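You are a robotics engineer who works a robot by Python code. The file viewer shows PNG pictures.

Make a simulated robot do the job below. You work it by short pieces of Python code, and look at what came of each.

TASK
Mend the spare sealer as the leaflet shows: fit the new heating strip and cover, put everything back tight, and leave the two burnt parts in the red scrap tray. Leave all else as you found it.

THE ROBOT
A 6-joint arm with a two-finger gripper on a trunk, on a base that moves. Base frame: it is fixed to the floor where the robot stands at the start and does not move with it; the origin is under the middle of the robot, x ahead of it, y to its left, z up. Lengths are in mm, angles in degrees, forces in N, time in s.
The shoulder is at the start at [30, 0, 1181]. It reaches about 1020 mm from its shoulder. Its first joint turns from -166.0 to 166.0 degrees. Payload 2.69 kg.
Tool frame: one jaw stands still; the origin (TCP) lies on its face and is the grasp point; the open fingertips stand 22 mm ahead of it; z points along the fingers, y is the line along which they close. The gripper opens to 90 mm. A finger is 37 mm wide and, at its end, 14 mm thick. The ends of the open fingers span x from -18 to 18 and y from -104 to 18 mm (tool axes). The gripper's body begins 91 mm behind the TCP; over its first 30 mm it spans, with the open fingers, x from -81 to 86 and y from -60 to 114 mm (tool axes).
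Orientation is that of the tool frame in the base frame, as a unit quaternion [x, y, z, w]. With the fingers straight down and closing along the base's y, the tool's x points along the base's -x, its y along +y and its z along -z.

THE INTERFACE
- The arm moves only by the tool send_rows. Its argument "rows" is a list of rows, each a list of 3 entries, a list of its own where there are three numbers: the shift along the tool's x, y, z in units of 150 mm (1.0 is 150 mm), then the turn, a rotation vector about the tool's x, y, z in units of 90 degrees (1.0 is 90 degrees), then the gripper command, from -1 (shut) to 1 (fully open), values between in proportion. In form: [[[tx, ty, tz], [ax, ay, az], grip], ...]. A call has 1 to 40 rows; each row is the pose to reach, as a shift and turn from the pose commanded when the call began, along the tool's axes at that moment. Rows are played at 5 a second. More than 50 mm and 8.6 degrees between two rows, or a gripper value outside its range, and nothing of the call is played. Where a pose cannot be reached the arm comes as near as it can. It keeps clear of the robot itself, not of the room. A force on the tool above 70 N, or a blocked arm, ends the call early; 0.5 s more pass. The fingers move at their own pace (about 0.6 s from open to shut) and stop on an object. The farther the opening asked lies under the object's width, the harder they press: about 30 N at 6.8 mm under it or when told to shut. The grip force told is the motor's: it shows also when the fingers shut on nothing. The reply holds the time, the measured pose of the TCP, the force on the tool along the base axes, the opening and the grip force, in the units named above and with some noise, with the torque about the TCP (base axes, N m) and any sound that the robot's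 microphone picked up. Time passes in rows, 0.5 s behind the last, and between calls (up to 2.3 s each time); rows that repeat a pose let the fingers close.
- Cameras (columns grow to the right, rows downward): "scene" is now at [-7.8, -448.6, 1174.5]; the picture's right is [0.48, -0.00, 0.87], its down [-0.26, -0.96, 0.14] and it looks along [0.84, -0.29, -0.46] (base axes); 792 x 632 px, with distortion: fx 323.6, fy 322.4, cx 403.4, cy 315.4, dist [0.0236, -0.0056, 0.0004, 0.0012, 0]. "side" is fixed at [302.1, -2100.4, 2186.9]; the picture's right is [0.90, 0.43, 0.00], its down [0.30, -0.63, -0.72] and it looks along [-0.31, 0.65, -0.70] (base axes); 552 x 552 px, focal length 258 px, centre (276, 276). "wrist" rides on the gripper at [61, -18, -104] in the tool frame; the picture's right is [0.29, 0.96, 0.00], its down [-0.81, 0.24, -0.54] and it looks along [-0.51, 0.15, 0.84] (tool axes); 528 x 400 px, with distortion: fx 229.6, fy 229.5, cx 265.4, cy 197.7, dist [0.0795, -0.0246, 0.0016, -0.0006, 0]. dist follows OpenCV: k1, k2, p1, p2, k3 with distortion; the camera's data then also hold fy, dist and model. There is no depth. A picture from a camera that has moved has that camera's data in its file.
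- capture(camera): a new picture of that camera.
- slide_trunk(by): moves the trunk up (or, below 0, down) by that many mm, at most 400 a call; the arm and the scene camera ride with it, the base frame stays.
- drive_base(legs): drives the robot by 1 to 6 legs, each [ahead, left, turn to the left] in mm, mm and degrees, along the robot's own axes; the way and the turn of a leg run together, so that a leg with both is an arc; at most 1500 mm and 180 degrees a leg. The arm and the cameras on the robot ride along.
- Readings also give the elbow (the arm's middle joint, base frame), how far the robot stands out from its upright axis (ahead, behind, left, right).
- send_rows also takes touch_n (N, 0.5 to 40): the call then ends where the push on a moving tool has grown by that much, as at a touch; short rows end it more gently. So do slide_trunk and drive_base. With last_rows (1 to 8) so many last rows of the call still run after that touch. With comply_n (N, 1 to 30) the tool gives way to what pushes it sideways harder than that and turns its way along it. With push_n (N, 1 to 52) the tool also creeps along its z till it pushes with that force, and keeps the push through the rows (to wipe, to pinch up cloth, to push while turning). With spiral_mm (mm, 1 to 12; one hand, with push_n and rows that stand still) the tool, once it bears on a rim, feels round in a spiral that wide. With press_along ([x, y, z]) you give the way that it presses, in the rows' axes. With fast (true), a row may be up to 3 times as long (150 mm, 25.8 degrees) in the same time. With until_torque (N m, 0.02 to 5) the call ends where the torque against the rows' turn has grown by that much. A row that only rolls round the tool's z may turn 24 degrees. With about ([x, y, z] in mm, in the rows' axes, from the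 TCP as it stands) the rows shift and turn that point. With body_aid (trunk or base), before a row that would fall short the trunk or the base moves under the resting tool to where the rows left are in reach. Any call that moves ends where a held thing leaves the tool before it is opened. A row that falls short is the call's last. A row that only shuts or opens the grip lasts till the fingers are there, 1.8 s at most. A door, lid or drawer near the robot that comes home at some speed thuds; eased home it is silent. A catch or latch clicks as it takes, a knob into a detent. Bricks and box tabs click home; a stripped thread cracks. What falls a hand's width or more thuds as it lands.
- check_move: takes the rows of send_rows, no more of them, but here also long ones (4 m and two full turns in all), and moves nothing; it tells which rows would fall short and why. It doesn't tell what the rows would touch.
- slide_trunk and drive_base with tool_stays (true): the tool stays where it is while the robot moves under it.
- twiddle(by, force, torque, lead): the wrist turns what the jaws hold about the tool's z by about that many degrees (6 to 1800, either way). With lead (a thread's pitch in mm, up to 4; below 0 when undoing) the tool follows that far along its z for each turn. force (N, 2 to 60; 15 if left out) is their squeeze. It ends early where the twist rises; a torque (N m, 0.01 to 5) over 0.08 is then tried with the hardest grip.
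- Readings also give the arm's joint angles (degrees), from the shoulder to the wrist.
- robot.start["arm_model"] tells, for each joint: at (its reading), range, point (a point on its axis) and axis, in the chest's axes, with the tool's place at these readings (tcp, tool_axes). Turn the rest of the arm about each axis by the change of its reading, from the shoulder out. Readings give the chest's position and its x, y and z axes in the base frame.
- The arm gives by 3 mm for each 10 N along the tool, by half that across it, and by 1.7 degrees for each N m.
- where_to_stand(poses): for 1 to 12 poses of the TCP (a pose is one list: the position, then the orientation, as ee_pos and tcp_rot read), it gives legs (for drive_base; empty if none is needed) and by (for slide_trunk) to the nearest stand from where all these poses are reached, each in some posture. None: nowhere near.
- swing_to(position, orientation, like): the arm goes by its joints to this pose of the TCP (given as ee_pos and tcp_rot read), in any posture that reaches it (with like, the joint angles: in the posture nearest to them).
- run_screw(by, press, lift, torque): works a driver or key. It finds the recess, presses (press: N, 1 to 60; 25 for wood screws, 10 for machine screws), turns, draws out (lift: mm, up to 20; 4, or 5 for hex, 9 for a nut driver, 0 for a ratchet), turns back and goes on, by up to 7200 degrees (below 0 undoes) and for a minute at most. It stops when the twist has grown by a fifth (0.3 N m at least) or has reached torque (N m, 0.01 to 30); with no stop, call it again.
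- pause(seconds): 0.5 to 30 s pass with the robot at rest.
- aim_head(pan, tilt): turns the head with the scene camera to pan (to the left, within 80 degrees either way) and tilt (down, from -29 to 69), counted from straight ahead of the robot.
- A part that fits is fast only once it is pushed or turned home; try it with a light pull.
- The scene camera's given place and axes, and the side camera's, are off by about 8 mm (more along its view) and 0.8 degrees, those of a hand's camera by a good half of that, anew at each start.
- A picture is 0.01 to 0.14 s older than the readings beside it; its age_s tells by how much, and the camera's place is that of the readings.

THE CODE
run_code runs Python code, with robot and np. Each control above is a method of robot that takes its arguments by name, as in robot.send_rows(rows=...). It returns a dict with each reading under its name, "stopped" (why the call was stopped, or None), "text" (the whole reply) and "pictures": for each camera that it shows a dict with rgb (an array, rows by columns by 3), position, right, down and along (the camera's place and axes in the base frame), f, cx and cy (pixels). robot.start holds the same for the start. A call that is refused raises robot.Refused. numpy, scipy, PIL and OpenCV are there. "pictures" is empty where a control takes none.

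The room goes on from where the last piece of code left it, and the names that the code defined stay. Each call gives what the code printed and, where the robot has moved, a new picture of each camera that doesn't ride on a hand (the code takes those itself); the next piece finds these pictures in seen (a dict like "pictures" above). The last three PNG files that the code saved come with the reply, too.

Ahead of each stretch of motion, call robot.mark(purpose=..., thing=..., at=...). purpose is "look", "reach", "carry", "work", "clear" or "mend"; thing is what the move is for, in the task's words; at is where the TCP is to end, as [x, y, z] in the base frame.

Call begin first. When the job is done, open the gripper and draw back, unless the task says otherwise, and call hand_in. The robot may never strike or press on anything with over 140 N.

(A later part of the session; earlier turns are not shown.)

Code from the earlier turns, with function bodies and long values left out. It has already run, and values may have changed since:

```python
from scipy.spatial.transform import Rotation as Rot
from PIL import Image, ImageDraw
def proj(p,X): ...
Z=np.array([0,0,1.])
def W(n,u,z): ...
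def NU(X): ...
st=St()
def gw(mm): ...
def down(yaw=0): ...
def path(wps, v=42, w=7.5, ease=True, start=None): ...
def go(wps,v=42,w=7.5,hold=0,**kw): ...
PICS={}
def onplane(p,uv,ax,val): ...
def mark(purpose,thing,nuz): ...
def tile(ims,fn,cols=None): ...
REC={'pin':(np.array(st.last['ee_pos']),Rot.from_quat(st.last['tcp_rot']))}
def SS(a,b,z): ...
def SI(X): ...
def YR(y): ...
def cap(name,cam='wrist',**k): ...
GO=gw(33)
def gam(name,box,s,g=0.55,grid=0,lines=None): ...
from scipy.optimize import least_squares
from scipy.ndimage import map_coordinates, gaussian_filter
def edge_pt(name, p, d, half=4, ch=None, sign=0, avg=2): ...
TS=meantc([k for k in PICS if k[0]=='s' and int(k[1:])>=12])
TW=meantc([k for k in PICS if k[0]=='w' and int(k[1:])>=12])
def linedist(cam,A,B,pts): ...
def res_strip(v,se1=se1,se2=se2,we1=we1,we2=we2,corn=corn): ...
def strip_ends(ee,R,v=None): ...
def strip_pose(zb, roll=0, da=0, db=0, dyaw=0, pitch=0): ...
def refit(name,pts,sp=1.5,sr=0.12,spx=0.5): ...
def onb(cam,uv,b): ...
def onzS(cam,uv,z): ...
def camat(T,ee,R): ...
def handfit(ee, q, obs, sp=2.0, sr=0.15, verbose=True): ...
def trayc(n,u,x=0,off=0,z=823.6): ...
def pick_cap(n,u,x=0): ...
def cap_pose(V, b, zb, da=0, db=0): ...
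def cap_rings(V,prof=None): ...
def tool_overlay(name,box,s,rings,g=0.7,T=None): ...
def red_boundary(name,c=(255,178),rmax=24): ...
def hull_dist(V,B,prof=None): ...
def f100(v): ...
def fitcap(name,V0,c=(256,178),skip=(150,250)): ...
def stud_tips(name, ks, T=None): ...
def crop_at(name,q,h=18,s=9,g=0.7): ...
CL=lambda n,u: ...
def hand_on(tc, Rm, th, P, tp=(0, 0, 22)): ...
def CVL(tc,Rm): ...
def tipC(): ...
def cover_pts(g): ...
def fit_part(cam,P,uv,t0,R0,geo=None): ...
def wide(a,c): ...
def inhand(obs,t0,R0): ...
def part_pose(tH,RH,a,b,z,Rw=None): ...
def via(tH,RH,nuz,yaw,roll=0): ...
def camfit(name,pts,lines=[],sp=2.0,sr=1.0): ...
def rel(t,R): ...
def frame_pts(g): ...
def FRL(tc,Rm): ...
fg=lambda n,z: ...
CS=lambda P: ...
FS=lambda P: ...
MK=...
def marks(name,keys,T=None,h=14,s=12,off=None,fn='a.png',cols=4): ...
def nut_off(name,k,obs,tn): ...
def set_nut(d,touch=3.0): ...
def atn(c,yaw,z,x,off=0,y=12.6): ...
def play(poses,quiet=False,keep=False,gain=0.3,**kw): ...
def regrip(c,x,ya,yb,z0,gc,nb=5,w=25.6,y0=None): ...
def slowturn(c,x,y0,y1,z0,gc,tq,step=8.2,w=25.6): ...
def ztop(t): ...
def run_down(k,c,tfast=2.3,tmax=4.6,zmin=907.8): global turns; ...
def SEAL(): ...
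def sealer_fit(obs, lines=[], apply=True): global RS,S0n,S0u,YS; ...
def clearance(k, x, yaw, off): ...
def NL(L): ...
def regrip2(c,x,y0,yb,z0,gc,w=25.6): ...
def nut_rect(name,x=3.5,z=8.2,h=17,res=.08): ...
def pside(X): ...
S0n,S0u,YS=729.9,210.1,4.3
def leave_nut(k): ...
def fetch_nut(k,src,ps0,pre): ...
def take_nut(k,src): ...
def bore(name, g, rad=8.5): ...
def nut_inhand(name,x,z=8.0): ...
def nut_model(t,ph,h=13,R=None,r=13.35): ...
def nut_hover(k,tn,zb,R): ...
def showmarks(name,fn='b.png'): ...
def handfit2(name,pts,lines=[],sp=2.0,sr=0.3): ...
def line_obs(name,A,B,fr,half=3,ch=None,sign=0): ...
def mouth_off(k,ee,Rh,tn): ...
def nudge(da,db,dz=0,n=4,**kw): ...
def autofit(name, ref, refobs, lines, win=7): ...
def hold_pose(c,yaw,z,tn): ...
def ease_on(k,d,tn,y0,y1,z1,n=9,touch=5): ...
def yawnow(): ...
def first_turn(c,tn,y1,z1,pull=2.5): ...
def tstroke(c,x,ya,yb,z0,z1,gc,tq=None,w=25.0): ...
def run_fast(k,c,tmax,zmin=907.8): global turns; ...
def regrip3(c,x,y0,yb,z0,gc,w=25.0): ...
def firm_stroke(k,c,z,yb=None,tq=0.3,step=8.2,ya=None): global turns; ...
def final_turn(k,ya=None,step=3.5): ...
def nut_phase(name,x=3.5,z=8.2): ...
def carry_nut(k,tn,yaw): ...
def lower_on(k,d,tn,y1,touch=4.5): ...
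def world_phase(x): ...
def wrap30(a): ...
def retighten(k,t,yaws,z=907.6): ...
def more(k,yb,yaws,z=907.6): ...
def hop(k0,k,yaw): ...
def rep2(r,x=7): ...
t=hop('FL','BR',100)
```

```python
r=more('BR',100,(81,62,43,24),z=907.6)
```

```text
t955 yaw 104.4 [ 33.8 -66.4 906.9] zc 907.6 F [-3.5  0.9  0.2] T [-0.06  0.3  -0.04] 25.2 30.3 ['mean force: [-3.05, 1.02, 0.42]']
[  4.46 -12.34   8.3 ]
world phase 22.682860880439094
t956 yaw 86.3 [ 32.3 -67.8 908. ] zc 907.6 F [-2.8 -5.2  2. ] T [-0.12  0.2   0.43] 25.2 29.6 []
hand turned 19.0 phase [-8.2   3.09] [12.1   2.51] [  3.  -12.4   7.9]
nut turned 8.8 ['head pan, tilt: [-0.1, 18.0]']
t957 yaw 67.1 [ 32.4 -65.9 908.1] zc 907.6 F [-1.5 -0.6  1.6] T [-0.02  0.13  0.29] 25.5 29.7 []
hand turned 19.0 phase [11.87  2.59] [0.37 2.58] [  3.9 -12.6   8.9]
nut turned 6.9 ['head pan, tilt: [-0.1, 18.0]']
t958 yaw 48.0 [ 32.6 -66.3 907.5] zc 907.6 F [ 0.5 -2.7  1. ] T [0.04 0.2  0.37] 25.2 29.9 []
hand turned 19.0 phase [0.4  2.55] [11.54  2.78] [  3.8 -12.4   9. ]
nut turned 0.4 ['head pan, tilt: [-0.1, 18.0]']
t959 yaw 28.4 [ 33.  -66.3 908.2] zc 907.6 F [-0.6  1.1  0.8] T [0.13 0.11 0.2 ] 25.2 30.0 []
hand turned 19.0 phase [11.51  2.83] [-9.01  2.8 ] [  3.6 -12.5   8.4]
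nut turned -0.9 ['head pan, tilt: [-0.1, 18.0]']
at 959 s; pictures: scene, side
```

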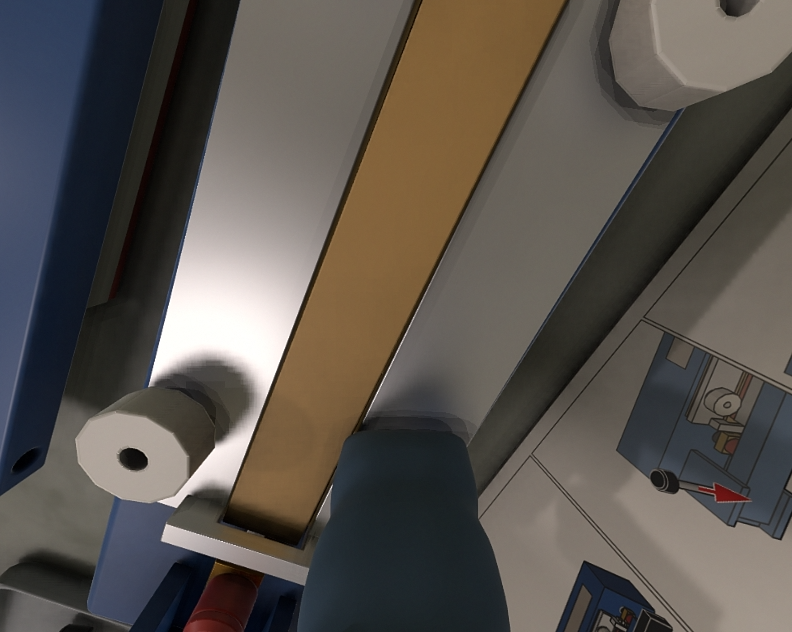

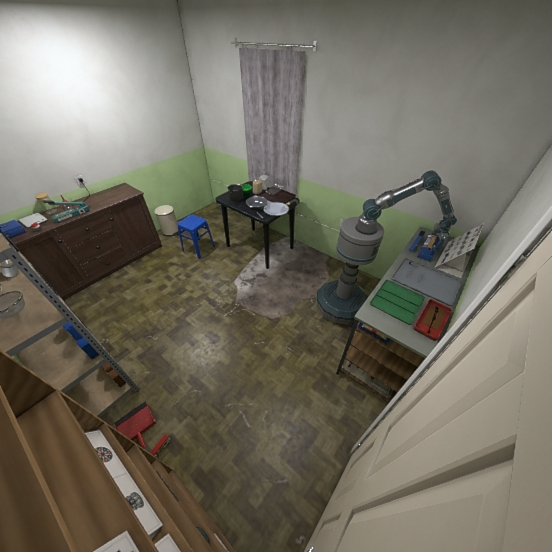

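```python
t=hop('BR','BL',140)
if abs(t[0]+3.5)<3 and abs(t[1]+15.6)<2.5: r=retighten('BL',t,(124,108,92,76),z=907.8)
```

```text
t 964.1 nuz [753.15 261.83 926.2 ] cmd [752.73 262.36 926.06] yaw 144.3 lean n 0.38 u 0.16 F [-0.29 -0.49  0.9 ] T [-0.01 -0.01  0.02] w 33.2 ff 0.1
[241.16 172.52] [244.08 171.21] [ 34.07  62.93 899.1 ] [ -2.65 -14.51  26.6 ]
t 965.4 nuz [752.76 262.55 906.3 ] cmd [752.85 261.06 907.8 ] yaw 144.3 lean n 0.38 u 0.16 F [ 0.7   0.08 -0.5 ] T [-0.02 -0.03  0.03] w 33.2 ff 0.0
t967 yaw 144.2 [ 34.5  64.6 907.8] zc 907.8 F [2.1 3.7 0.1] T [-0.22  0.01  0.02] 25.1 29.6 ['mean force: [2.15, 2.19, -0.18]']
[ -3.66 -12.35   8.3 ]
world phase 6.556640489152471
t968 yaw 129.1 [ 33.9  63.3 908. ] zc 907.8 F [ 2.2  2.4 -0.4] T [-0.14  0.14  0.31] 25.7 30.2 []
hand turned 16.0 phase [-12.49   1.88] [1.65 2.13] [ -3.9 -12.6   8.7]
nut turned -0.7
t969 yaw 112.4 [ 33.9  62.1 908. ] zc 907.8 F [ 2.5 -0.1  0.9] T [-0.05 -0.08  0.25] 25.1 30.1 []
hand turned 16.0 phase [1.59 2.17] [-13.03   2.03] [ -5.2 -12.3   9. ]
nut turned 2.2
at 969 s; pictures: scene, side, a.png
```

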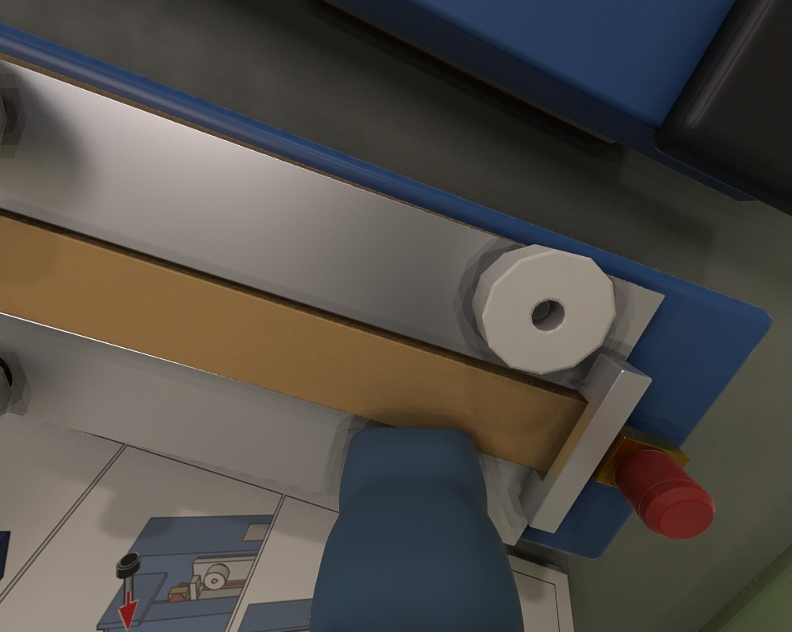

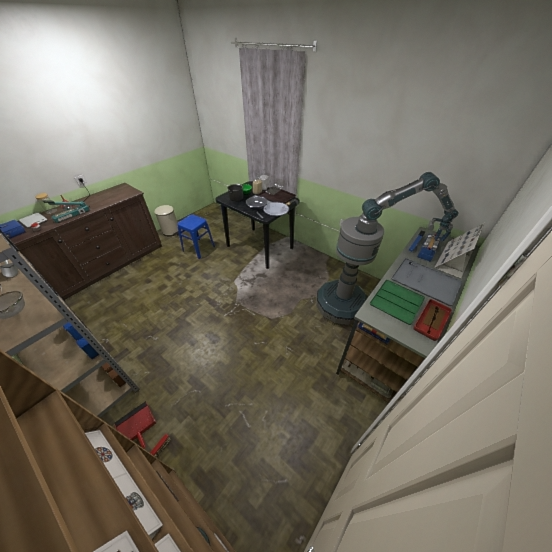

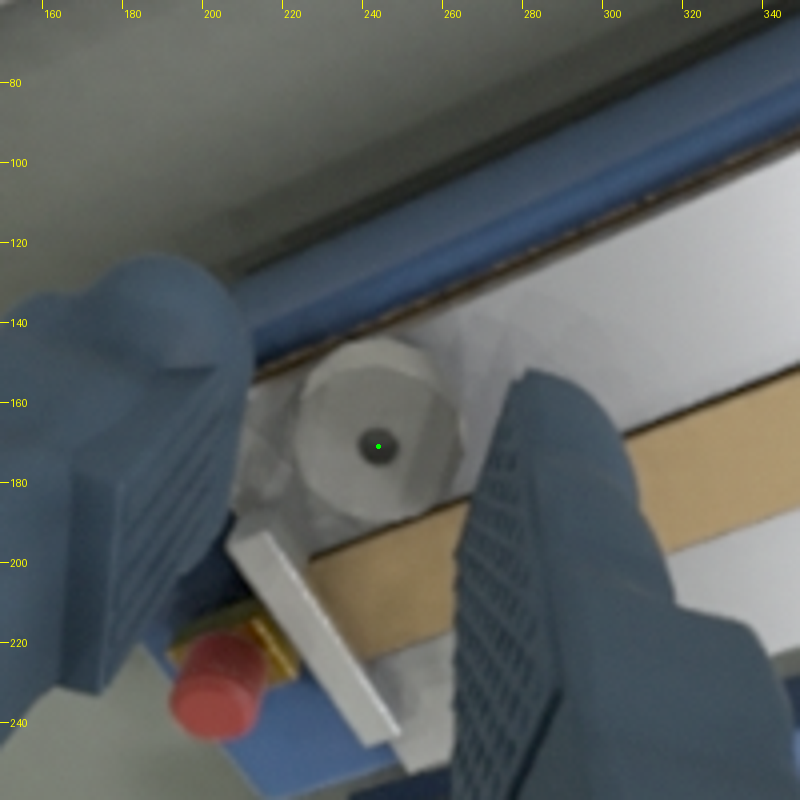

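```python
for n,p in PICS.items():
    if 'ee' not in p: continue
    e=NU(p['ee']); yt=NU(Rot.from_quat(p['q']).apply([0,1,0]))
    if n[1:].isdigit() and int(n[1:])<32: print(n,e.round(1),round(np.degrees(np.arctan2(-yt[0],yt[1])),1))
print(NU(REC['arm'][0]),NU(REC['arm_bench'][0]),NU(REC['pin'][0]),NU(REC['pin_tray'][0]))
```

```text
w1 [ 618.4 -481.7 1080.5] -0.3
s4 [ 618.4 -481.7 1080.5] -0.3
w2 [ 628.8   59.3 1041.6] -0.3
s5 [ 628.8   59.3 1041.6] -0.3
s6 [ 628.8   59.3 1041.6] -0.3
w3 [672.7  74.1 976.9] -0.2
s7 [672.7  74.1 976.9] -0.2
w4 [677.5  78.1 927. ] 0.4
w5 [679.5  69.  926.9] -0.1
s8 [679.5  69.  926.9] -0.1
w6 [679.3  68.6 927.2] -0.2
w7 [617.8  68.3 925.9] -0.2
w8 [659.5 -84.9 851.9] -0.0
w9 [653.3 -81.9 924.8] -0.1
s9 [653.3 -81.9 924.8] -0.1
w10 [702.5 219.6 971. ] 90.7
s10 [702.5 219.6 971. ] 90.7
w11 [707.4 221.7 927.2] 90.2
s11 [707.4 221.7 927.2] 90.2
w12 [707.9 221.1 928.9] 90.2
s12 [707.9 221.1 928.9] 90.2
w13 [707.2 220.4 974.9] 90.2
s13 [707.2 220.4 974.9] 90.2
w14 [604.8 219.6 878.4] 90.2
s14 [604.8 219.6 878.4] 90.2
w15 [605.3 220.5 862.6] 90.2
s15 [605.3 220.5 862.6] 90.2
w16 [603.5 217.1 936. ] 90.4
s16 [603.5 217.1 936. ] 90.4
w17 [675.1 147.3 965.4] 90.4
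s17 [675.1 147.3 965.4] 90.4
w18 [676.8 147.8 914.2] 90.6
s18 [676.8 147.8 914.2] 90.6
w19 [676.4 147.  915.8] 90.4
s19 [676.4 147.  915.8] 90.4
w20 [679.9 159.2 907.6] 66.4
w21 [682.2 159.3 906.5] 66.4
s21 [682.2 159.3 906.5] 66.4
w22 [677.3 153.1 907.3] 96.4
s22 [677.3 153.1 907.3] 96.4
w23 [680.5 138.1 906.1] 164.6
s23 [680.5 138.1 906.1] 164.6
w24 [680.5 138.1 906.2] 164.6
s24 [680.5 138.1 906.2] 164.6
w25 [681.3 138.  909.3] 162.2
s25 [681.3 138.  909.3] 162.2
w26 [680.1 139.1 910.2] 162.5
s26 [680.1 139.1 910.2] 162.5
w27 [680.9 138.4 910.7] 162.4
s27 [680.9 138.4 910.7] 162.4
w28 [680.8 139.  914.5] 162.4
s28 [680.8 139.  914.5] 162.4
w29 [681.6 137.9 928. ] 162.2
s29 [681.6 137.9 928. ] 162.2
w30 [ 652.4 -152.5  847.6] 90.3
s30 [ 652.4 -152.5  847.6] 90.3
w31 [ 649.  -153.2  883. ] 90.2
s31 [ 649.  -153.2  883. ] 90.2
[707.86 221.08 928.9 ] [605.29 220.46 862.6 ] [679.28  68.59 927.2 ] [659.55 -84.95 851.9 ]
at 969 s; pictures: none, as the robot has not moved
```

```python
tile([gam(n,(0,0,792,632),1,0.7,0) for n in('s12','s13','s15','s16')],'a.png',cols=2)
tile([gam(n,(0,0,528,400),1,0.7,0).resize((792,600)) for n in('w12','w13','w15','w16')],'b.png',cols=2)
```

```text
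at 969 s; pictures: a.png, b.png
```

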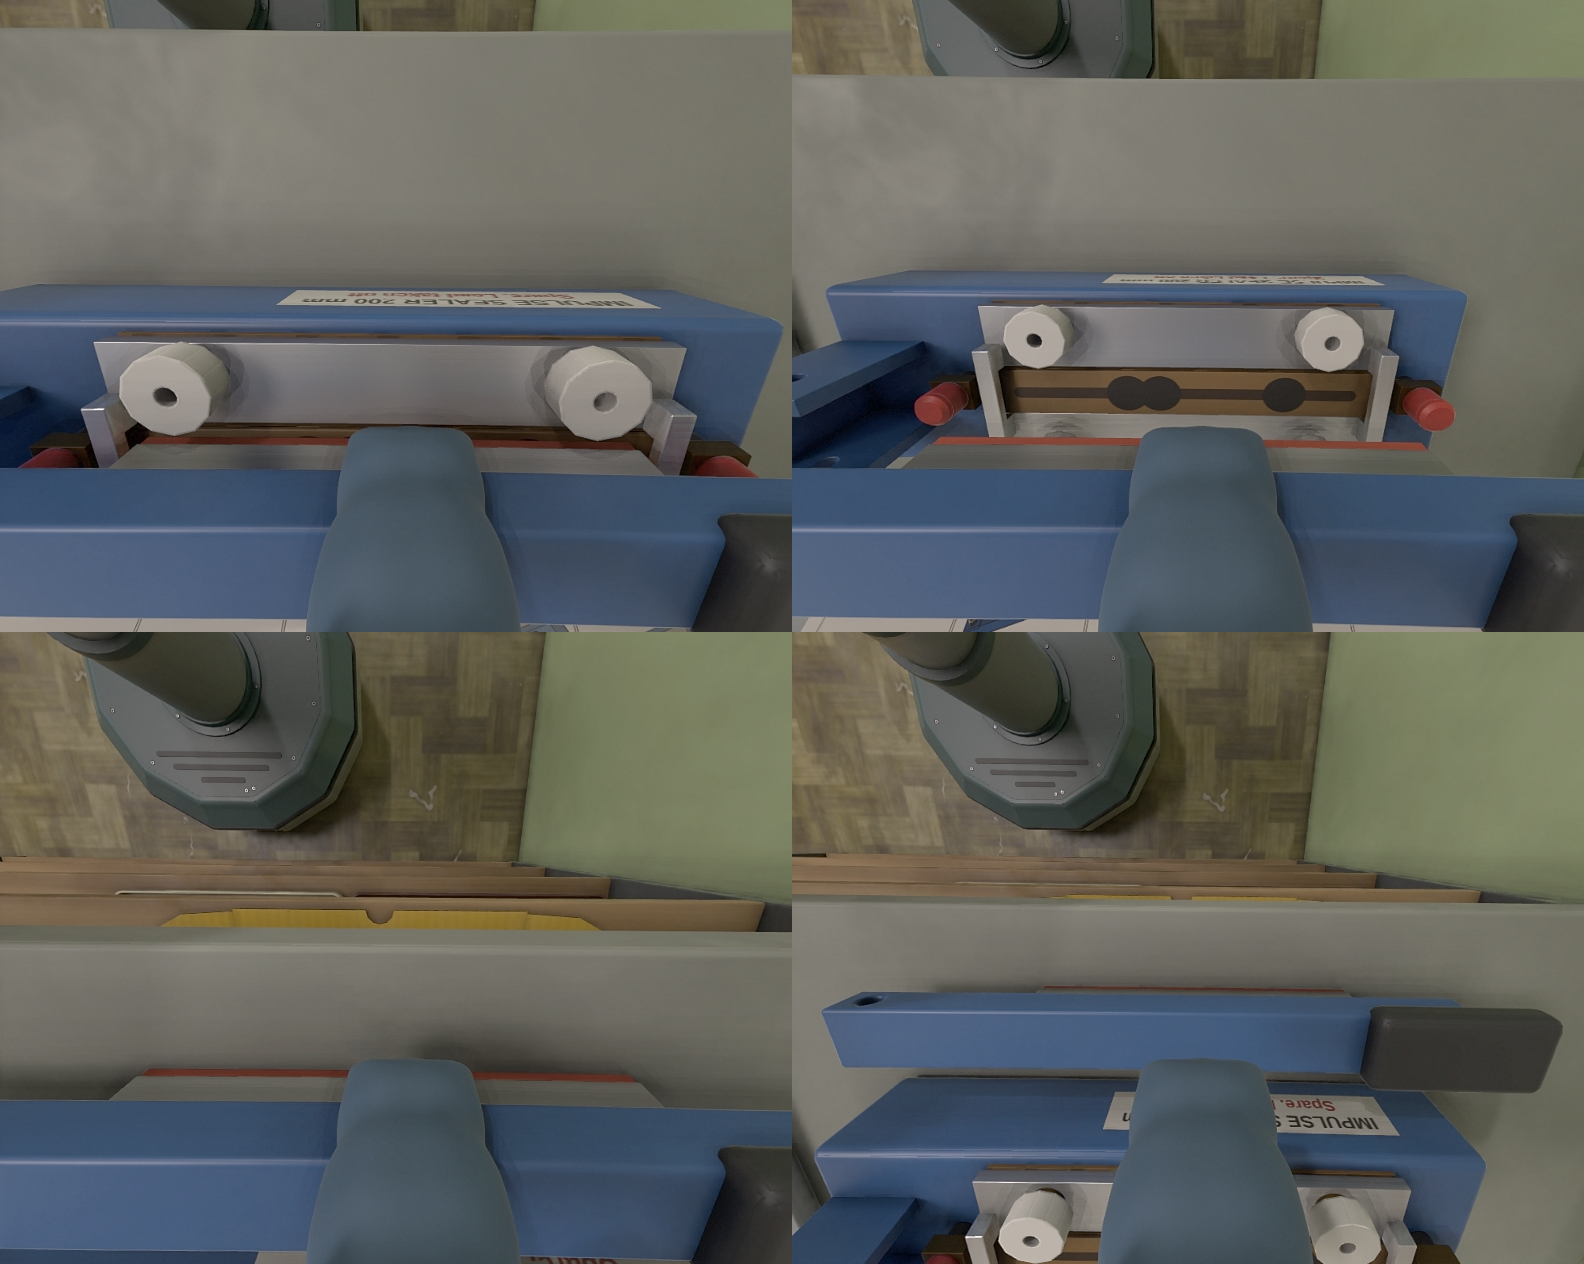

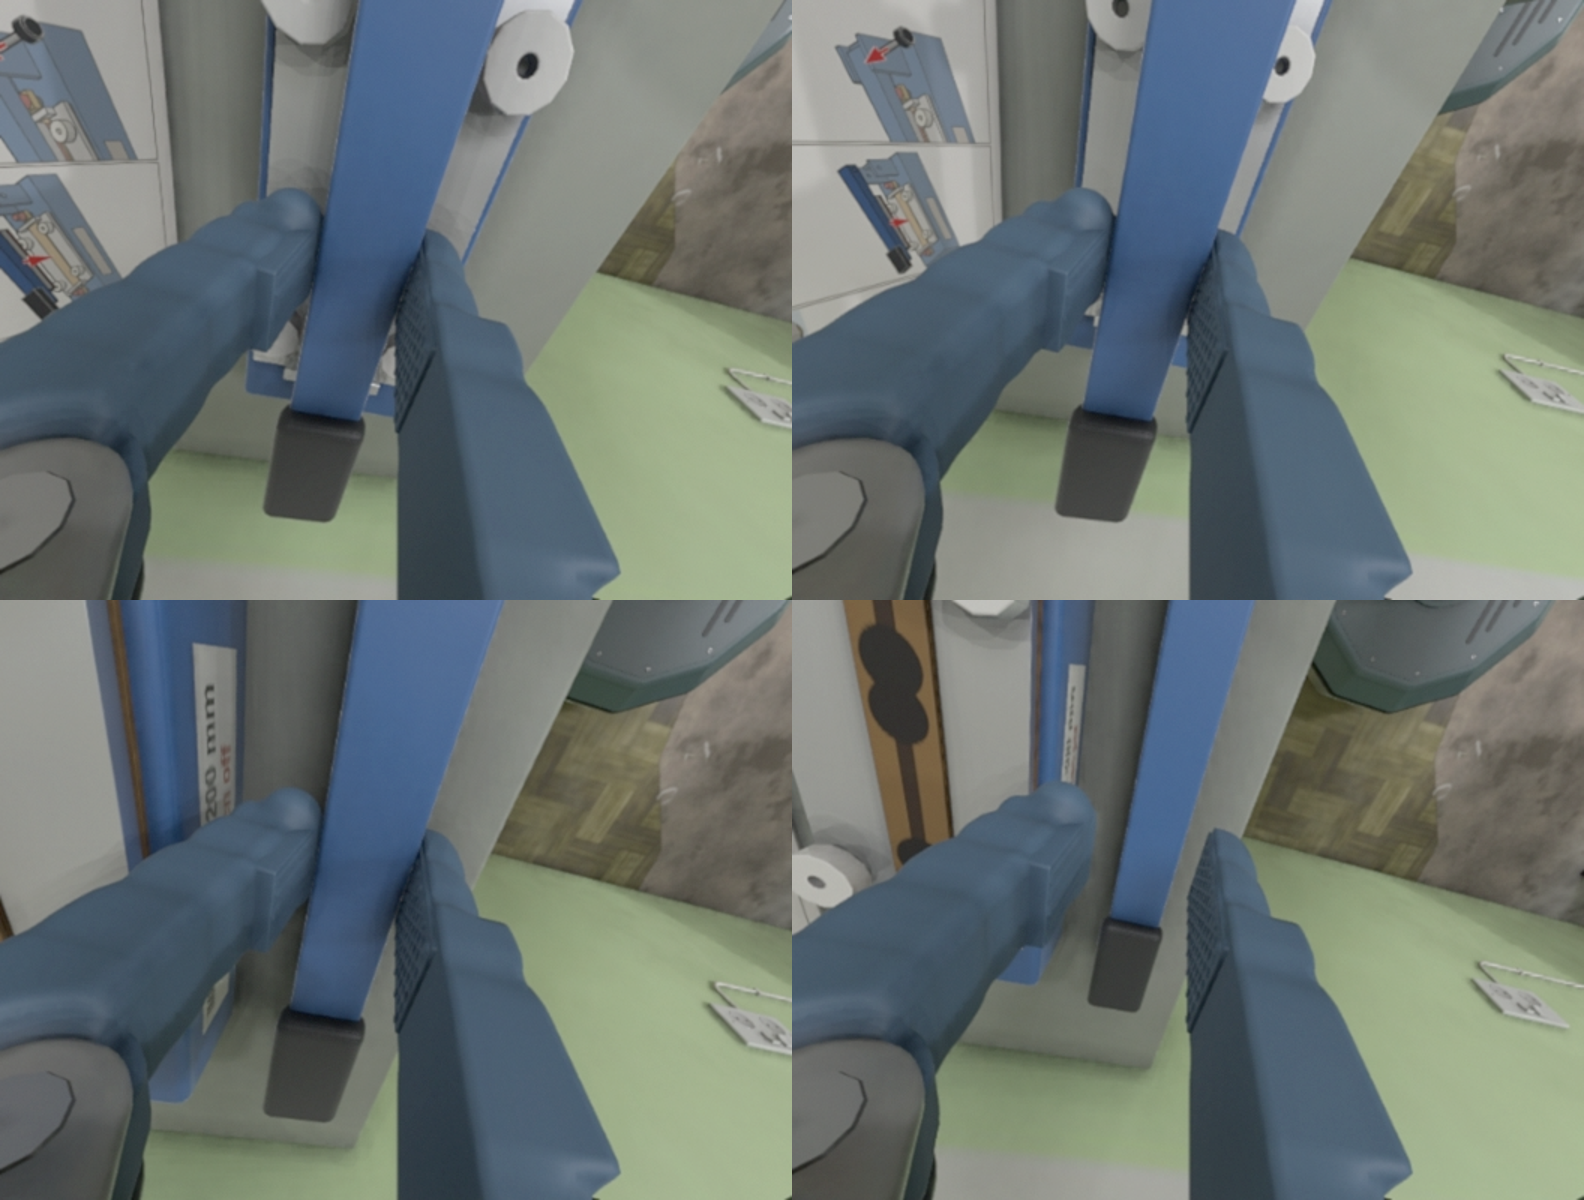

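```python
pA,RA=REC['arm_bench']; RA=down(90.3)
ps0=leave_nut('BL'); p=ps0[-1][0]; q=NU(p)
play(ps0+path([(p+Z*24,st.R,GO)],v=22,start=ps0[-1],ease=False),quiet=True)
mark('reach','the sealer arm',NU(pA))
G40=gw(41)
ps=path([(W(q[0]-40,q[1]-12,948),YR(100),gw(36)),(W(625,224,936),RA,G40),(W(602.0,220.5,903),RA,G40)])
ps+=[(W(601.8,220.5,896),RA,G40),(W(601.8,220.5,893),RA,G40)]
r=play(ps)
cap('w180'); cap('s180','scene')
gam('w180',(0,0,528,400),2,0.7,20).save('a.png')
```

```text
t 972.1 nuz [601.92 220.73 894.4 ] cmd [601.84 220.57 893.42] yaw 90.1 lean n -0.09 u 0.07 F [ 0.56 -0.58 -0.2 ] T [-0.    0.01  0.01] w 40.0 ff 0.0
at 972 s; pictures: scene, side, a.png
```

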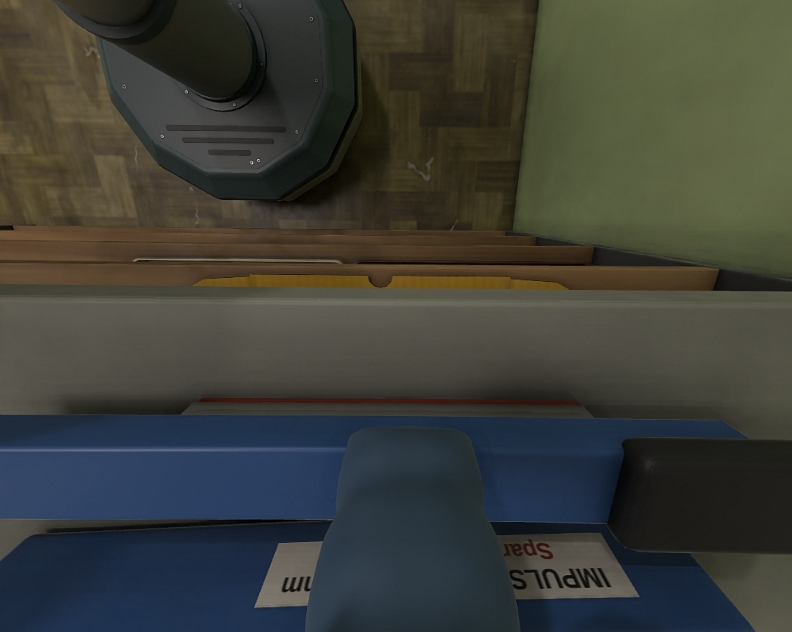

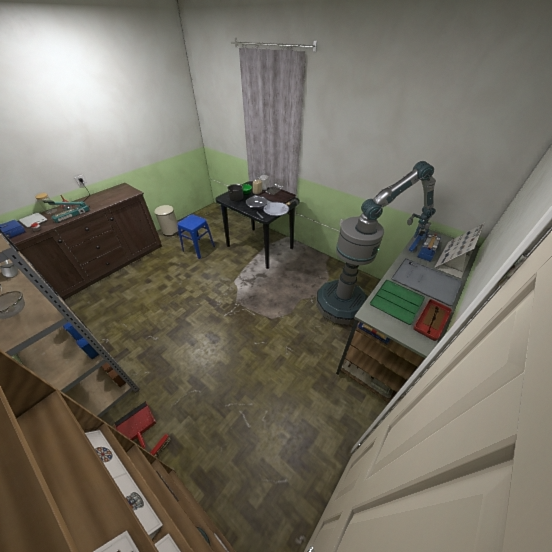

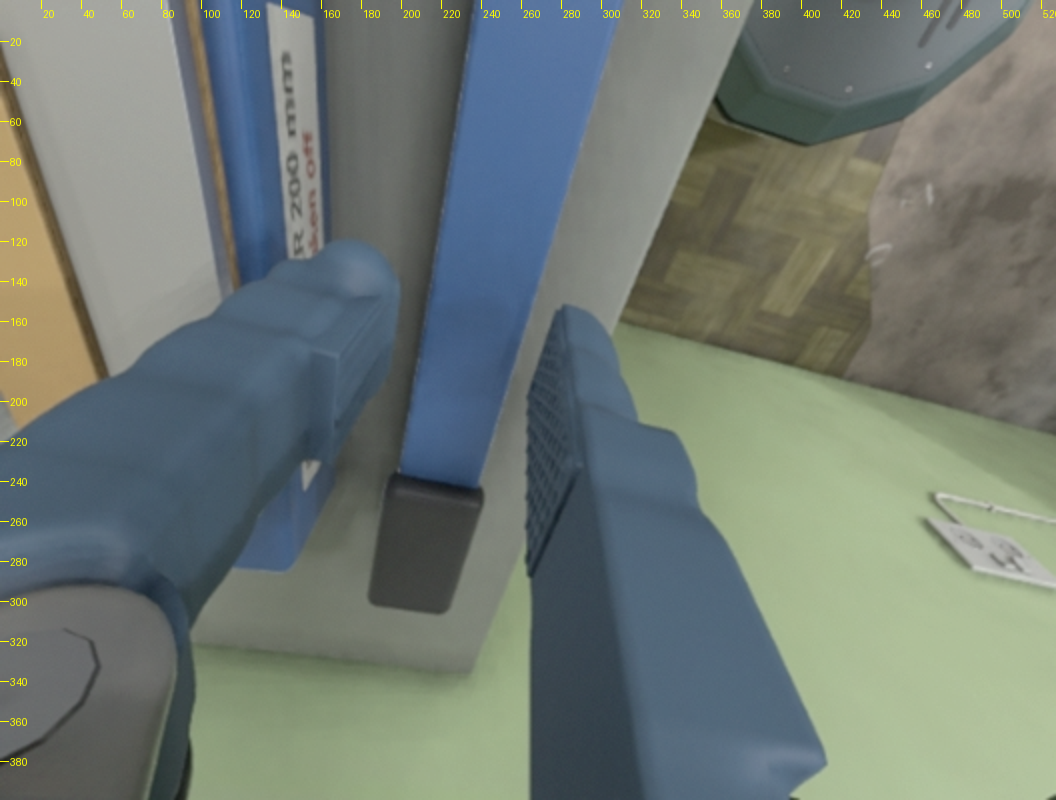

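```python
def arm_edges(name,zt,y0=0.0):
    out=[]
    for side,yy in((1,y0),(-1,y0-32)):
        P=[]
        for xx in(62,50,35,20,-30,-50,-70):
            q=proj(TW,[(xx,yy,zt)])[0]
            if not 3<q[1]<396: continue
            e=edge_pt(name,q,(side,0),half=5,ch=[1,0,-1],sign=1); P.append(onplane(TW,e,2,zt)[:2])
        P=np.array(P); out.append(P); print(name,side,P.round(1).tolist())
    return out
arm_edges('w15',3.0); arm_edges('w12',3.0); arm_edges('w180',34.7,-3.5)
for n,zt in(('w12',3.0),('w15',3.0),('w180',34.7)):
    P=[]
    for yy in(-8,-16,-24):
        y_=yy-(3.5 if n=='w180' else 0); q=proj(TW,[(-92,y_,zt)])[0]; e=edge_pt(n,q,(0,1),half=8,ch=[0,0,1],sign=-1); P.append(onplane(TW,e,2,zt)[0])
    print(n,'handle start',np.round(P,1))
```

```text
w15 1 [[62.1, 0.2], [50.1, 0.2], [35.1, 0.3], [20.1, 0.3], [-29.9, 0.2], [-49.9, 0.3], [-69.9, 0.5]]
w15 -1 [[62.2, -31.3], [50.3, -31.1], [35.2, -31.2], [20.3, -30.9], [-29.7, -31.0], [-49.8, -31.1], [-69.8, -31.1]]
w12 1 [[62.1, 0.3], [50.1, 0.3], [35.1, 0.2], [20.1, 0.3], [-29.9, 0.3], [-50.0, 0.2], [-69.9, 0.4]]
w12 -1 [[62.2, -31.2], [50.3, -31.1], [35.3, -31.1], [20.3, -30.9], [-29.7, -30.9], [-49.7, -30.9], [-69.7, -30.9]]
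w180 1 [[61.8, -4.1], [49.8, -4.0], [34.8, -4.1], [19.9, -4.0], [-30.1, -3.9], [-50.1, -4.0], [-69.9, -3.3]]
w180 -1 [[62.0, -35.6], [50.0, -35.4], [35.1, -35.3], [20.1, -35.3], [-29.9, -35.2], [-49.9, -35.0], [-69.7, -34.5]]
w12 handle start [-86.9 -86.8 -86.8]
w15 handle start [-87.2 -86.6 -87.1]
w180 handle start [-84.4 -84.8 -84.5]
at 972 s; pictures: none, as the robot has not moved
```

```python
r=go([(W(602.3,220.5,862.4),RA,G40)],v=9,touch_n=5,keep=True)
if not r['stopped']:
    GA=gw(23.5)
    r=play([(W(604.5,220.5,862.4),RA,G40),(W(605.9,220.5,862.4),RA,gw(37)),(W(605.9,220.5,862.4),RA,gw(33)),(W(605.9,220.5,862.4),RA,GA),(W(605.9,220.5,862.4),RA,GA)],keep=True)
cap('w181'); cap('s181','scene')
arm_edges('w181',3.0)
def handle_x(n,zt=3.0):
    P=[]
    for yy in(-8,-16,-24):
        q=proj(TW,[(-88,yy,zt)])[0]; e=edge_pt(n,q,(0,1),half=8,ch=[0,0,1],sign=-1); P.append(onplane(TW,e,2,zt)[0])
    return np.round(P,1)
print(handle_x('w181'))
def blend(a,b,box,s,g=0.7):
    A=np.array(gam(a,box,s,g,20)).astype(float); B=np.array(gam(b,box,s,g,0)).astype(float); ga=A.mean(2); gb=B.mean(2); gb*=ga.mean()/gb.mean()
    return Image.fromarray(np.clip(np.stack([ga,gb,gb],2)*1.3,0,255).astype(np.uint8))
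blend('w12','w181',(150,0,380,380),3).save('a.png'); blend('s12','s181',(0,380,792,632),2).save('b.png')
```

```text
t 973.9 nuz [600.2  219.36 862.4 ] cmd [602.3 220.5 862.4] yaw 90.3 lean n -0.18 u 0.14 F [-0.39  0.73  0.6 ] T [0.01 0.01 0.  ] w 40.0 ff 0.1
t 975.4 nuz [604.06 219.62 862.8 ] cmd [605.9 220.5 862.4] yaw 90.3 lean n -0.16 u -0.02 F [ 0.09 -1.94  1.1 ] T [0.02 0.05 0.  ] w 31.6 ff 25.0
   >> mean force: [-0.74, -0.9, 0.68]
w181 1 [[62.1, 0.2], [50.0, 0.2], [35.1, 0.3], [20.1, 0.3], [-29.9, 0.3], [-49.9, 0.3], [-69.8, 0.6]]
w181 -1 [[62.2, -31.4], [50.3, -31.1], [35.3, -31.1], [20.3, -30.9], [-29.7, -31.0], [-49.7, -31.0], [-69.7, -31.0]]
[-87.2 -87.2 -87.6]
at 975 s; pictures: scene, side, a.png, b.png
```

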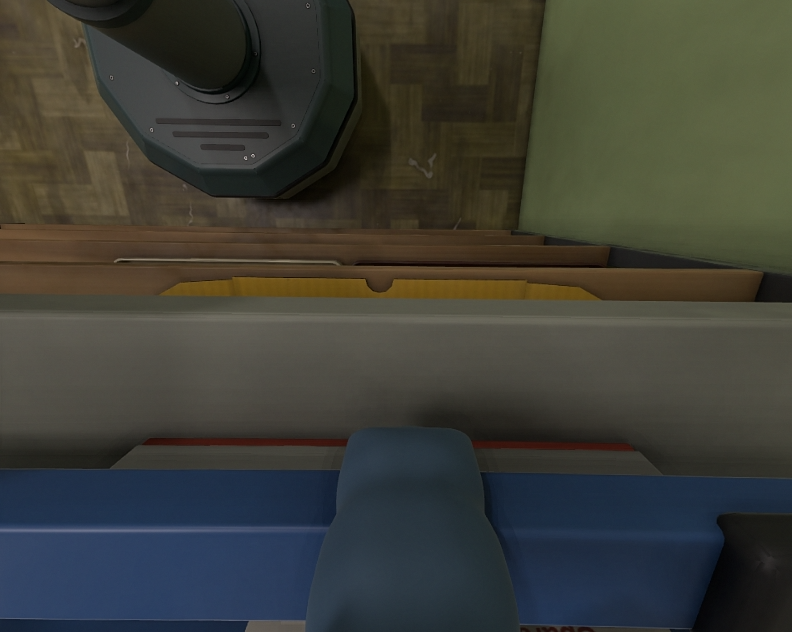

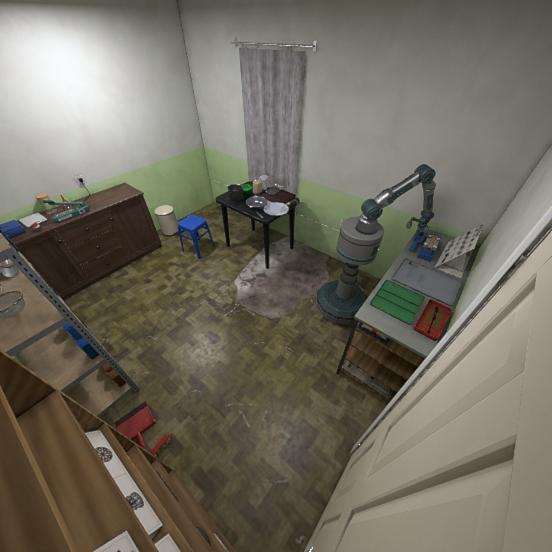

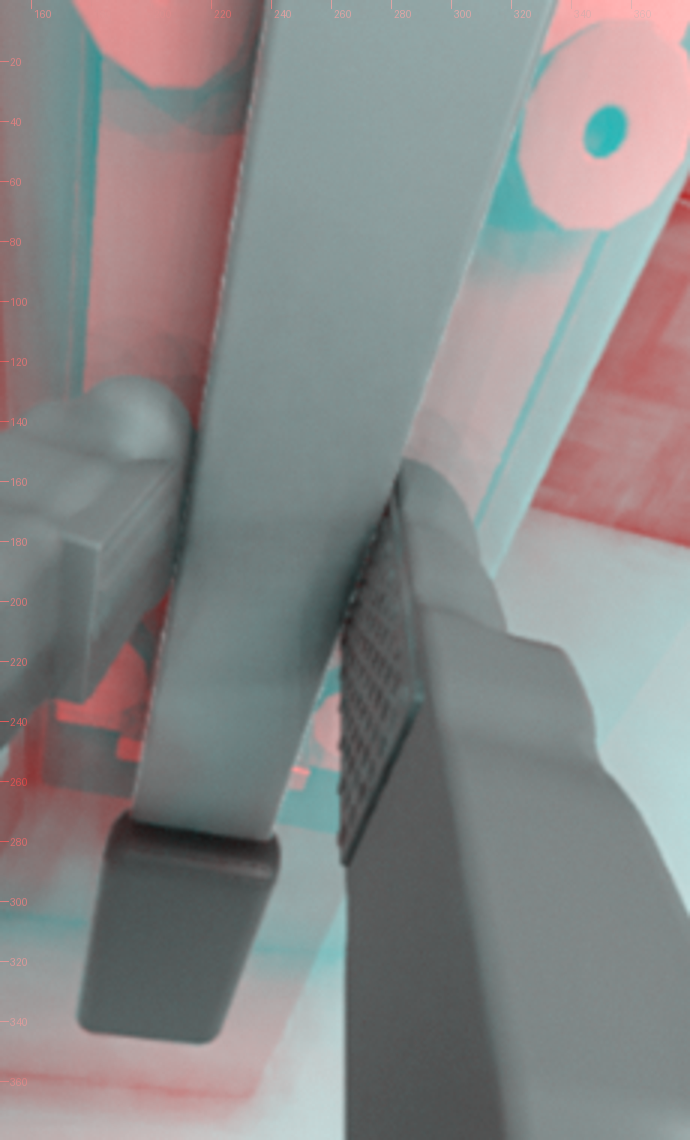

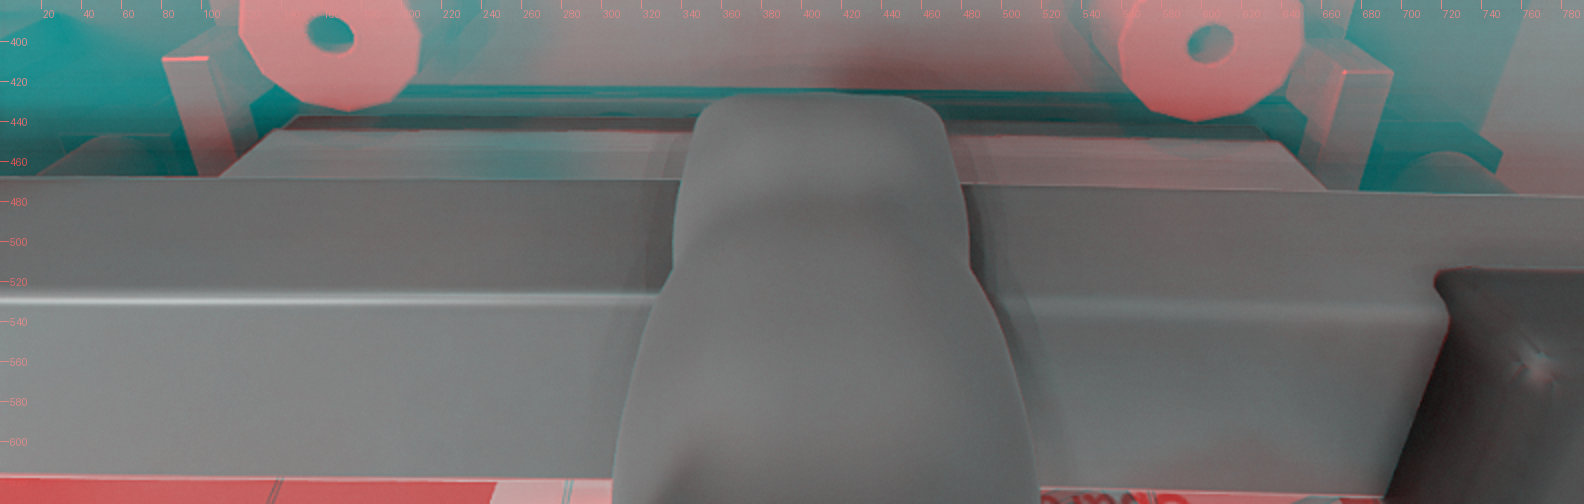

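```python
pS=SS(-15.6,8.1,928.9); RSe=YR(90)
mark('carry','the sealer arm',NU(pS))
st.p=st.p+W(-0.8,-0.4,0.2)
q=NU(pS)
ps=path([(st.p+Z*30,RA),(W(625,220,945),YR(87)),(W(680,219,974),YR(89.3)),(W(q[0]-1,q[1],972),RSe)],v=36)
ps+=[(W(q[0],q[1],967.5),RSe,st.g),(W(q[0],q[1],964.5),RSe,st.g),(W(q[0],q[1],963),RSe,st.g)]
r=play(ps)
cap('w182'); cap('s182','scene')
MK['nBR']=(34,-65,899.1); MK['nFL']=(-34,65,899.1)
showmarks('w182'); print(handle_x('w182'))
gam('s182',(0,250,264,632),4,0.6,20).save('a.png')
```

```text
t 977.8 nuz [712.63 217.77 963.2 ] cmd [713.41 217.24 963.06] yaw 94.3 lean n -0.25 u 0.04 F [-0.72 -0.8  -2.3 ] T [0.01 0.03 0.  ] w 31.6 ff 25.3
[-87.3 -87.2 -87.8]
at 978 s; pictures: scene, side, b.png, a.png
```

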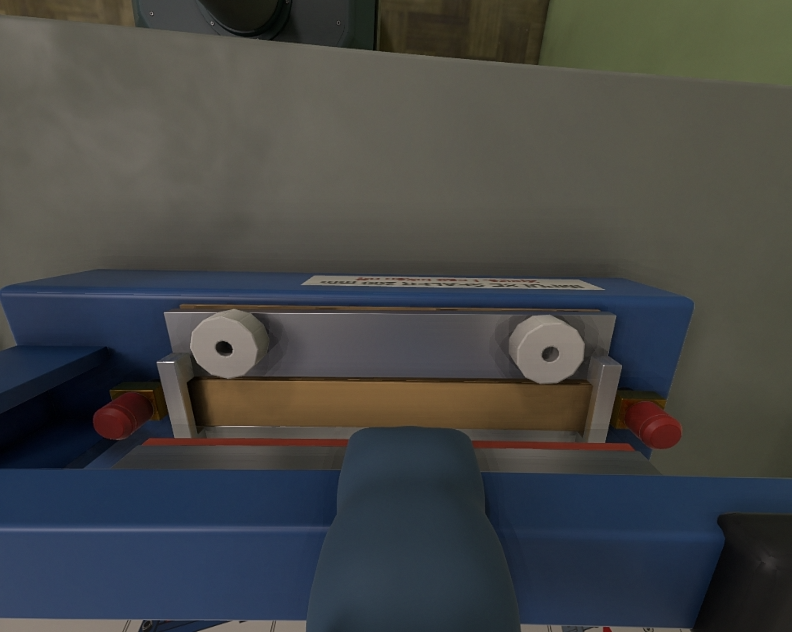

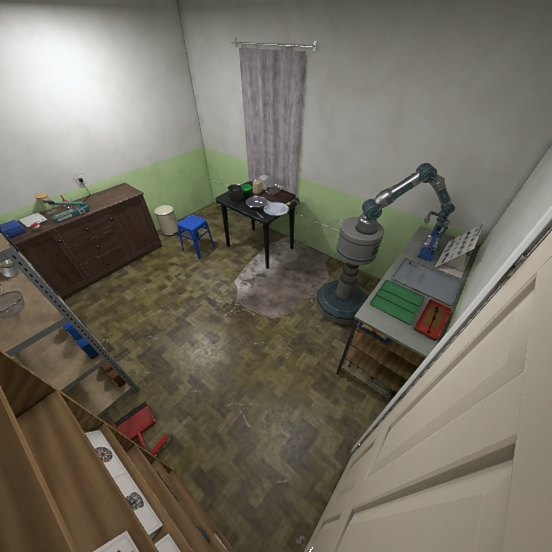

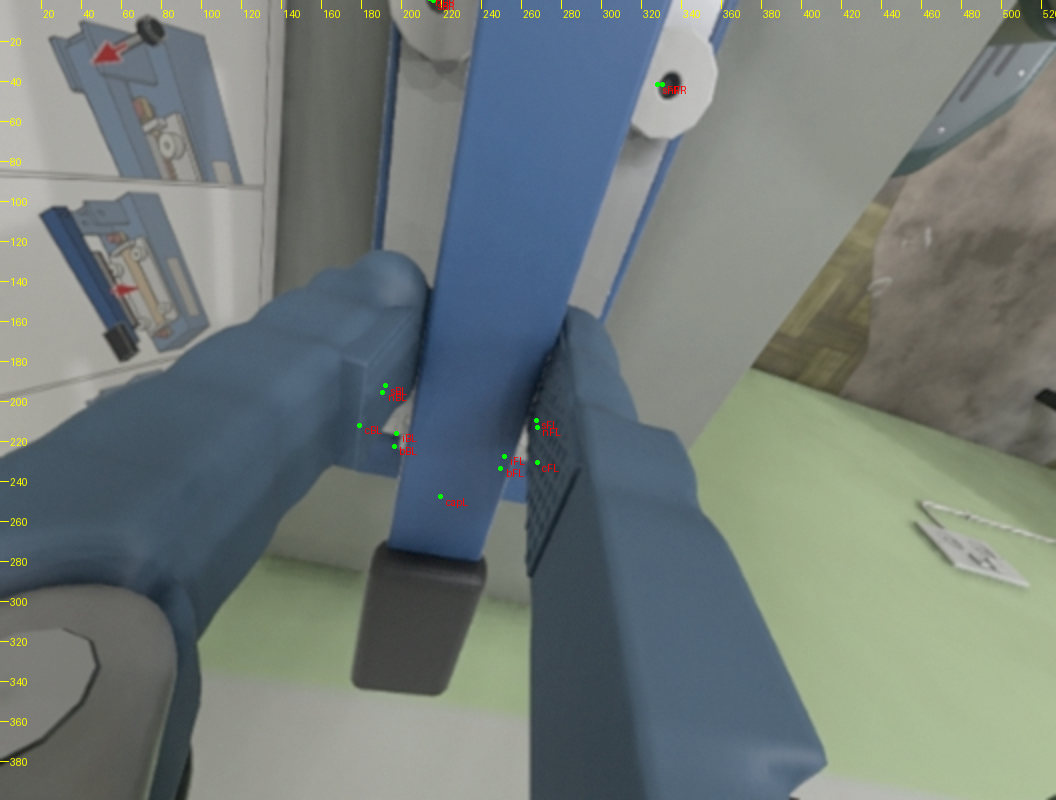

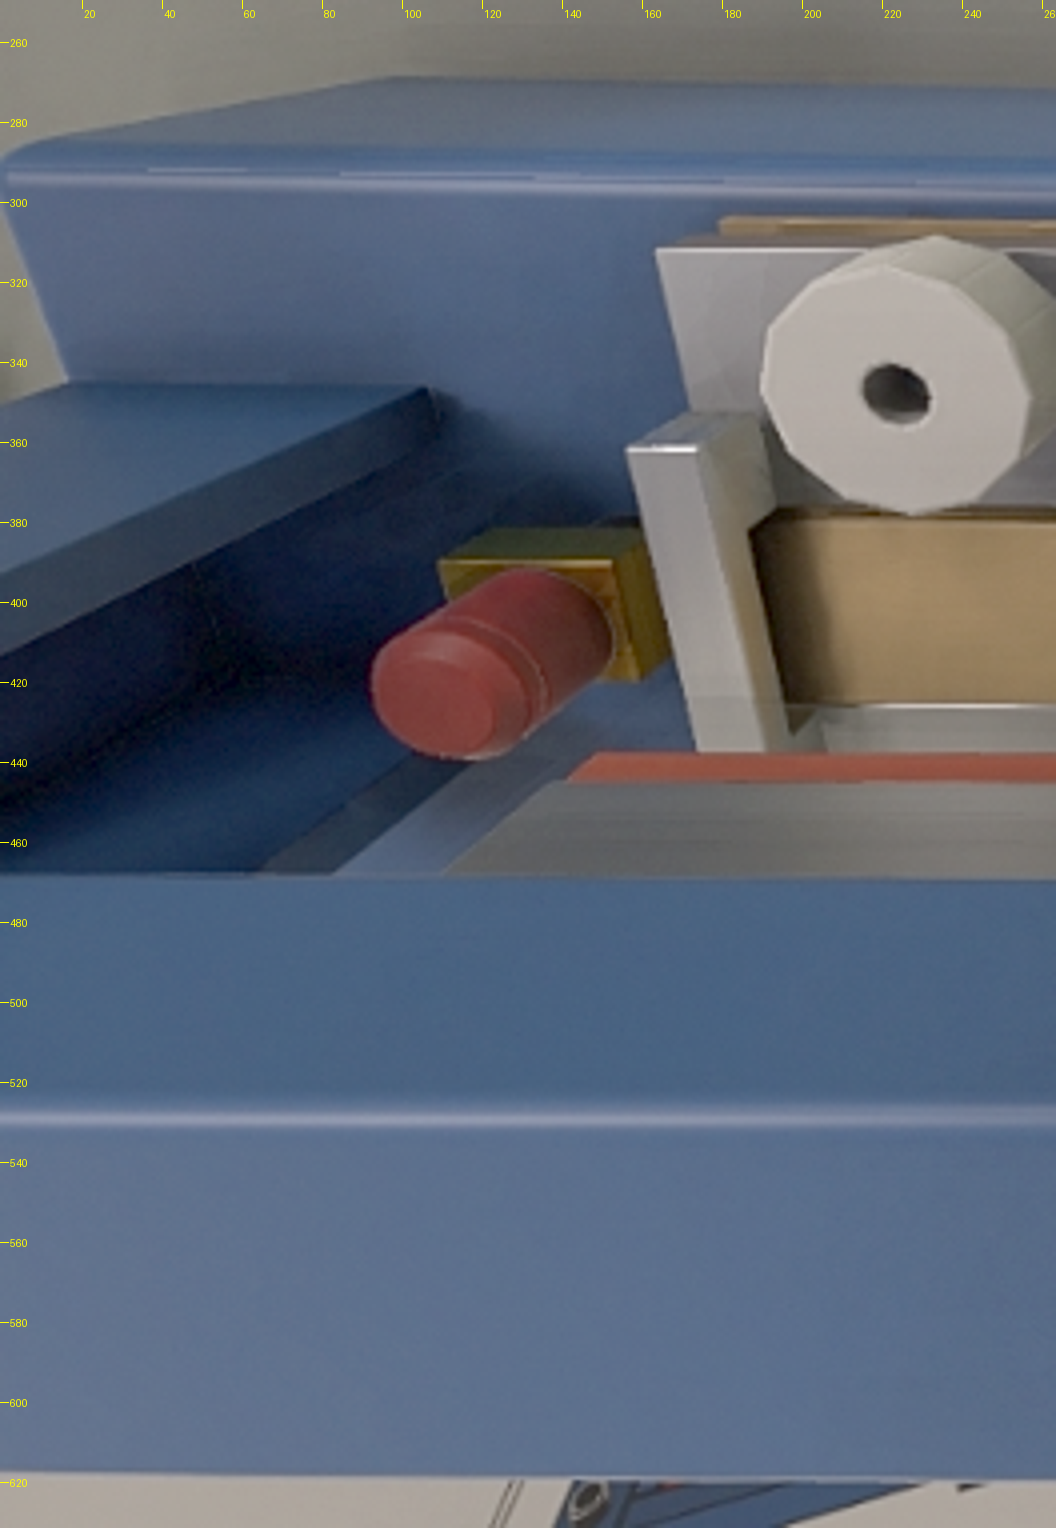

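```python
def bore2(name,g,rmax):
    a=PICS[name]['rgb'].astype(float).sum(2); c=np.array(g,float)
    for it in range(4):
        P=[]
        for th in np.radians(np.arange(0,360,15)):
            d=np.array([np.cos(th),np.sin(th)]); rr=np.arange(rmax*.45,rmax,.1); q=c+rr[:,None]*d
            v=gaussian_filter(map_coordinates(a,[q[:,1],q[:,0]],order=3),4); top=np.median(v[-8:]); lo=v.min(); 
            gr=np.gradient(v); i=np.max(np.nonzero((gr>0.5*gr.max())&(gr>=np.roll(gr,1))&(gr>=np.roll(gr,-1)))[0]) if gr.max()>0 else 0; P.append(c+d*rr[i])
        P=np.array(P); import cv2; e=cv2.fitEllipse(P.astype(np.float32)); c=np.array(e[0])
    return c
OBS={}
for s_,w_,gs in(('s12','w12',[(165.5,396.5,16),(605,400.5,16),(351.5,43.5,12)]),('s13','w13',[(242,340.5,11),(539.5,343.5,11),(326.5,43.5,9)]),('s182','w182',[(223.7,347.8,12),(549.5,353,12),(334.5,42,10)])):
    OBS[s_]=[bore2(s_,gs[0][:2],gs[0][2]),bore2(s_,gs[1][:2],gs[1][2]),bore2(w_,gs[2][:2],gs[2][2])]; print(s_,np.round(OBS[s_],2).tolist())
tile([crop_at(n,q,16,9) for s_,w_ in(('s12','w12'),('s13','w13'),('s182','w182')) for n,q in zip((s_,s_,w_),OBS[s_])],'a.png',cols=3)
def relpose(s_,S):
    global S0n,S0u,YS
    old=(S0n,S0u,YS); S0n,S0u,YS=S
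    ee=np.array(PICS[s_]['ee']); R0=Rot.from_quat(PICS[s_]['q']); o=OBS[s_]
    def fn(v):
        R=Rot.from_rotvec(np.radians(v[3:]))*R0; cs=camat(TS,ee+v[:3],R); cw=camat(TW,ee+v[:3],R)
        return np.r_[(proj(cs,[SS(*MK['nFR'])])[0]-o[0])/.3,(proj(cs,[SS(*MK['nFL'])])[0]-o[1])/.3,(proj(cw,[SS(*MK['nFR'])])[0]-o[2])/.5,v[:3]/3,v[3:5]/.12,v[5]/1.0]
    f=least_squares(fn,np.zeros(6),jac=lambda v:np.stack([(fn(v+e*.02)-fn(v-e*.02))/.04 for e in np.eye(6)],1))
    R=Rot.from_rotvec(np.radians(f.x[3:]))*R0; e2=ee+f.x[:3]
    out=SI(e2),SI(e2+R.apply([162.4,-15.4,14])),SI(e2+R.apply([-100,-15.4,14]))
    print(s_,'tcp',out[0].round(2),'hole',out[1].round(2),'far',out[2].round(2),'res',f.fun[:6].round(1),'shift',NU(f.x[:3]).round(1),NU(f.x[3:]).round(2))
    S0n,S0u,YS=old; return out
SOLD=(723.52,212.76,0.36)
for s_ in('s12','s13'): relpose(s_,SOLD)
relpose('s182',(S0n,S0u,YS))
```

```text
s12 [[164.58, 396.59], [604.78, 401.28], [351.32, 43.48]]
s13 [[241.84, 340.18], [540.11, 343.23], [326.45, 43.55]]
s182 [[223.64, 348.13], [549.91, 353.78], [334.43, 42.37]]
s12 tcp [-14.38   7.96 928.4 ] hole [   0.24 -154.53  914.6 ] far [  1.33 107.87 914.09] res [-0.3  0.3 -0.6 -0.1  0.   1.9] shift [ 1.2 -0.5 -0.5] [-0.14 -0.   -0.06]
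s13 tcp [-15.24   8.34 975.43] hole [  -0.53 -154.16  961.85] far [  0.44 108.24 961.  ] res [-0.2  0.4 -0.5 -0.1  0.3  1.4] shift [1.  0.6 0.5] [-0.05 -0.   -0.03]
s182 tcp [-14.49   9.22 963.22] hole [   1.68 -153.11  949.17] far [  0.34 109.29 949.14] res [-0.1  0.4 -0.5 -0.1  0.4  1.3] shift [2.1 0.4 0. ] [-0.07 -0.01  0.33]
at 978 s; pictures: a.png
```

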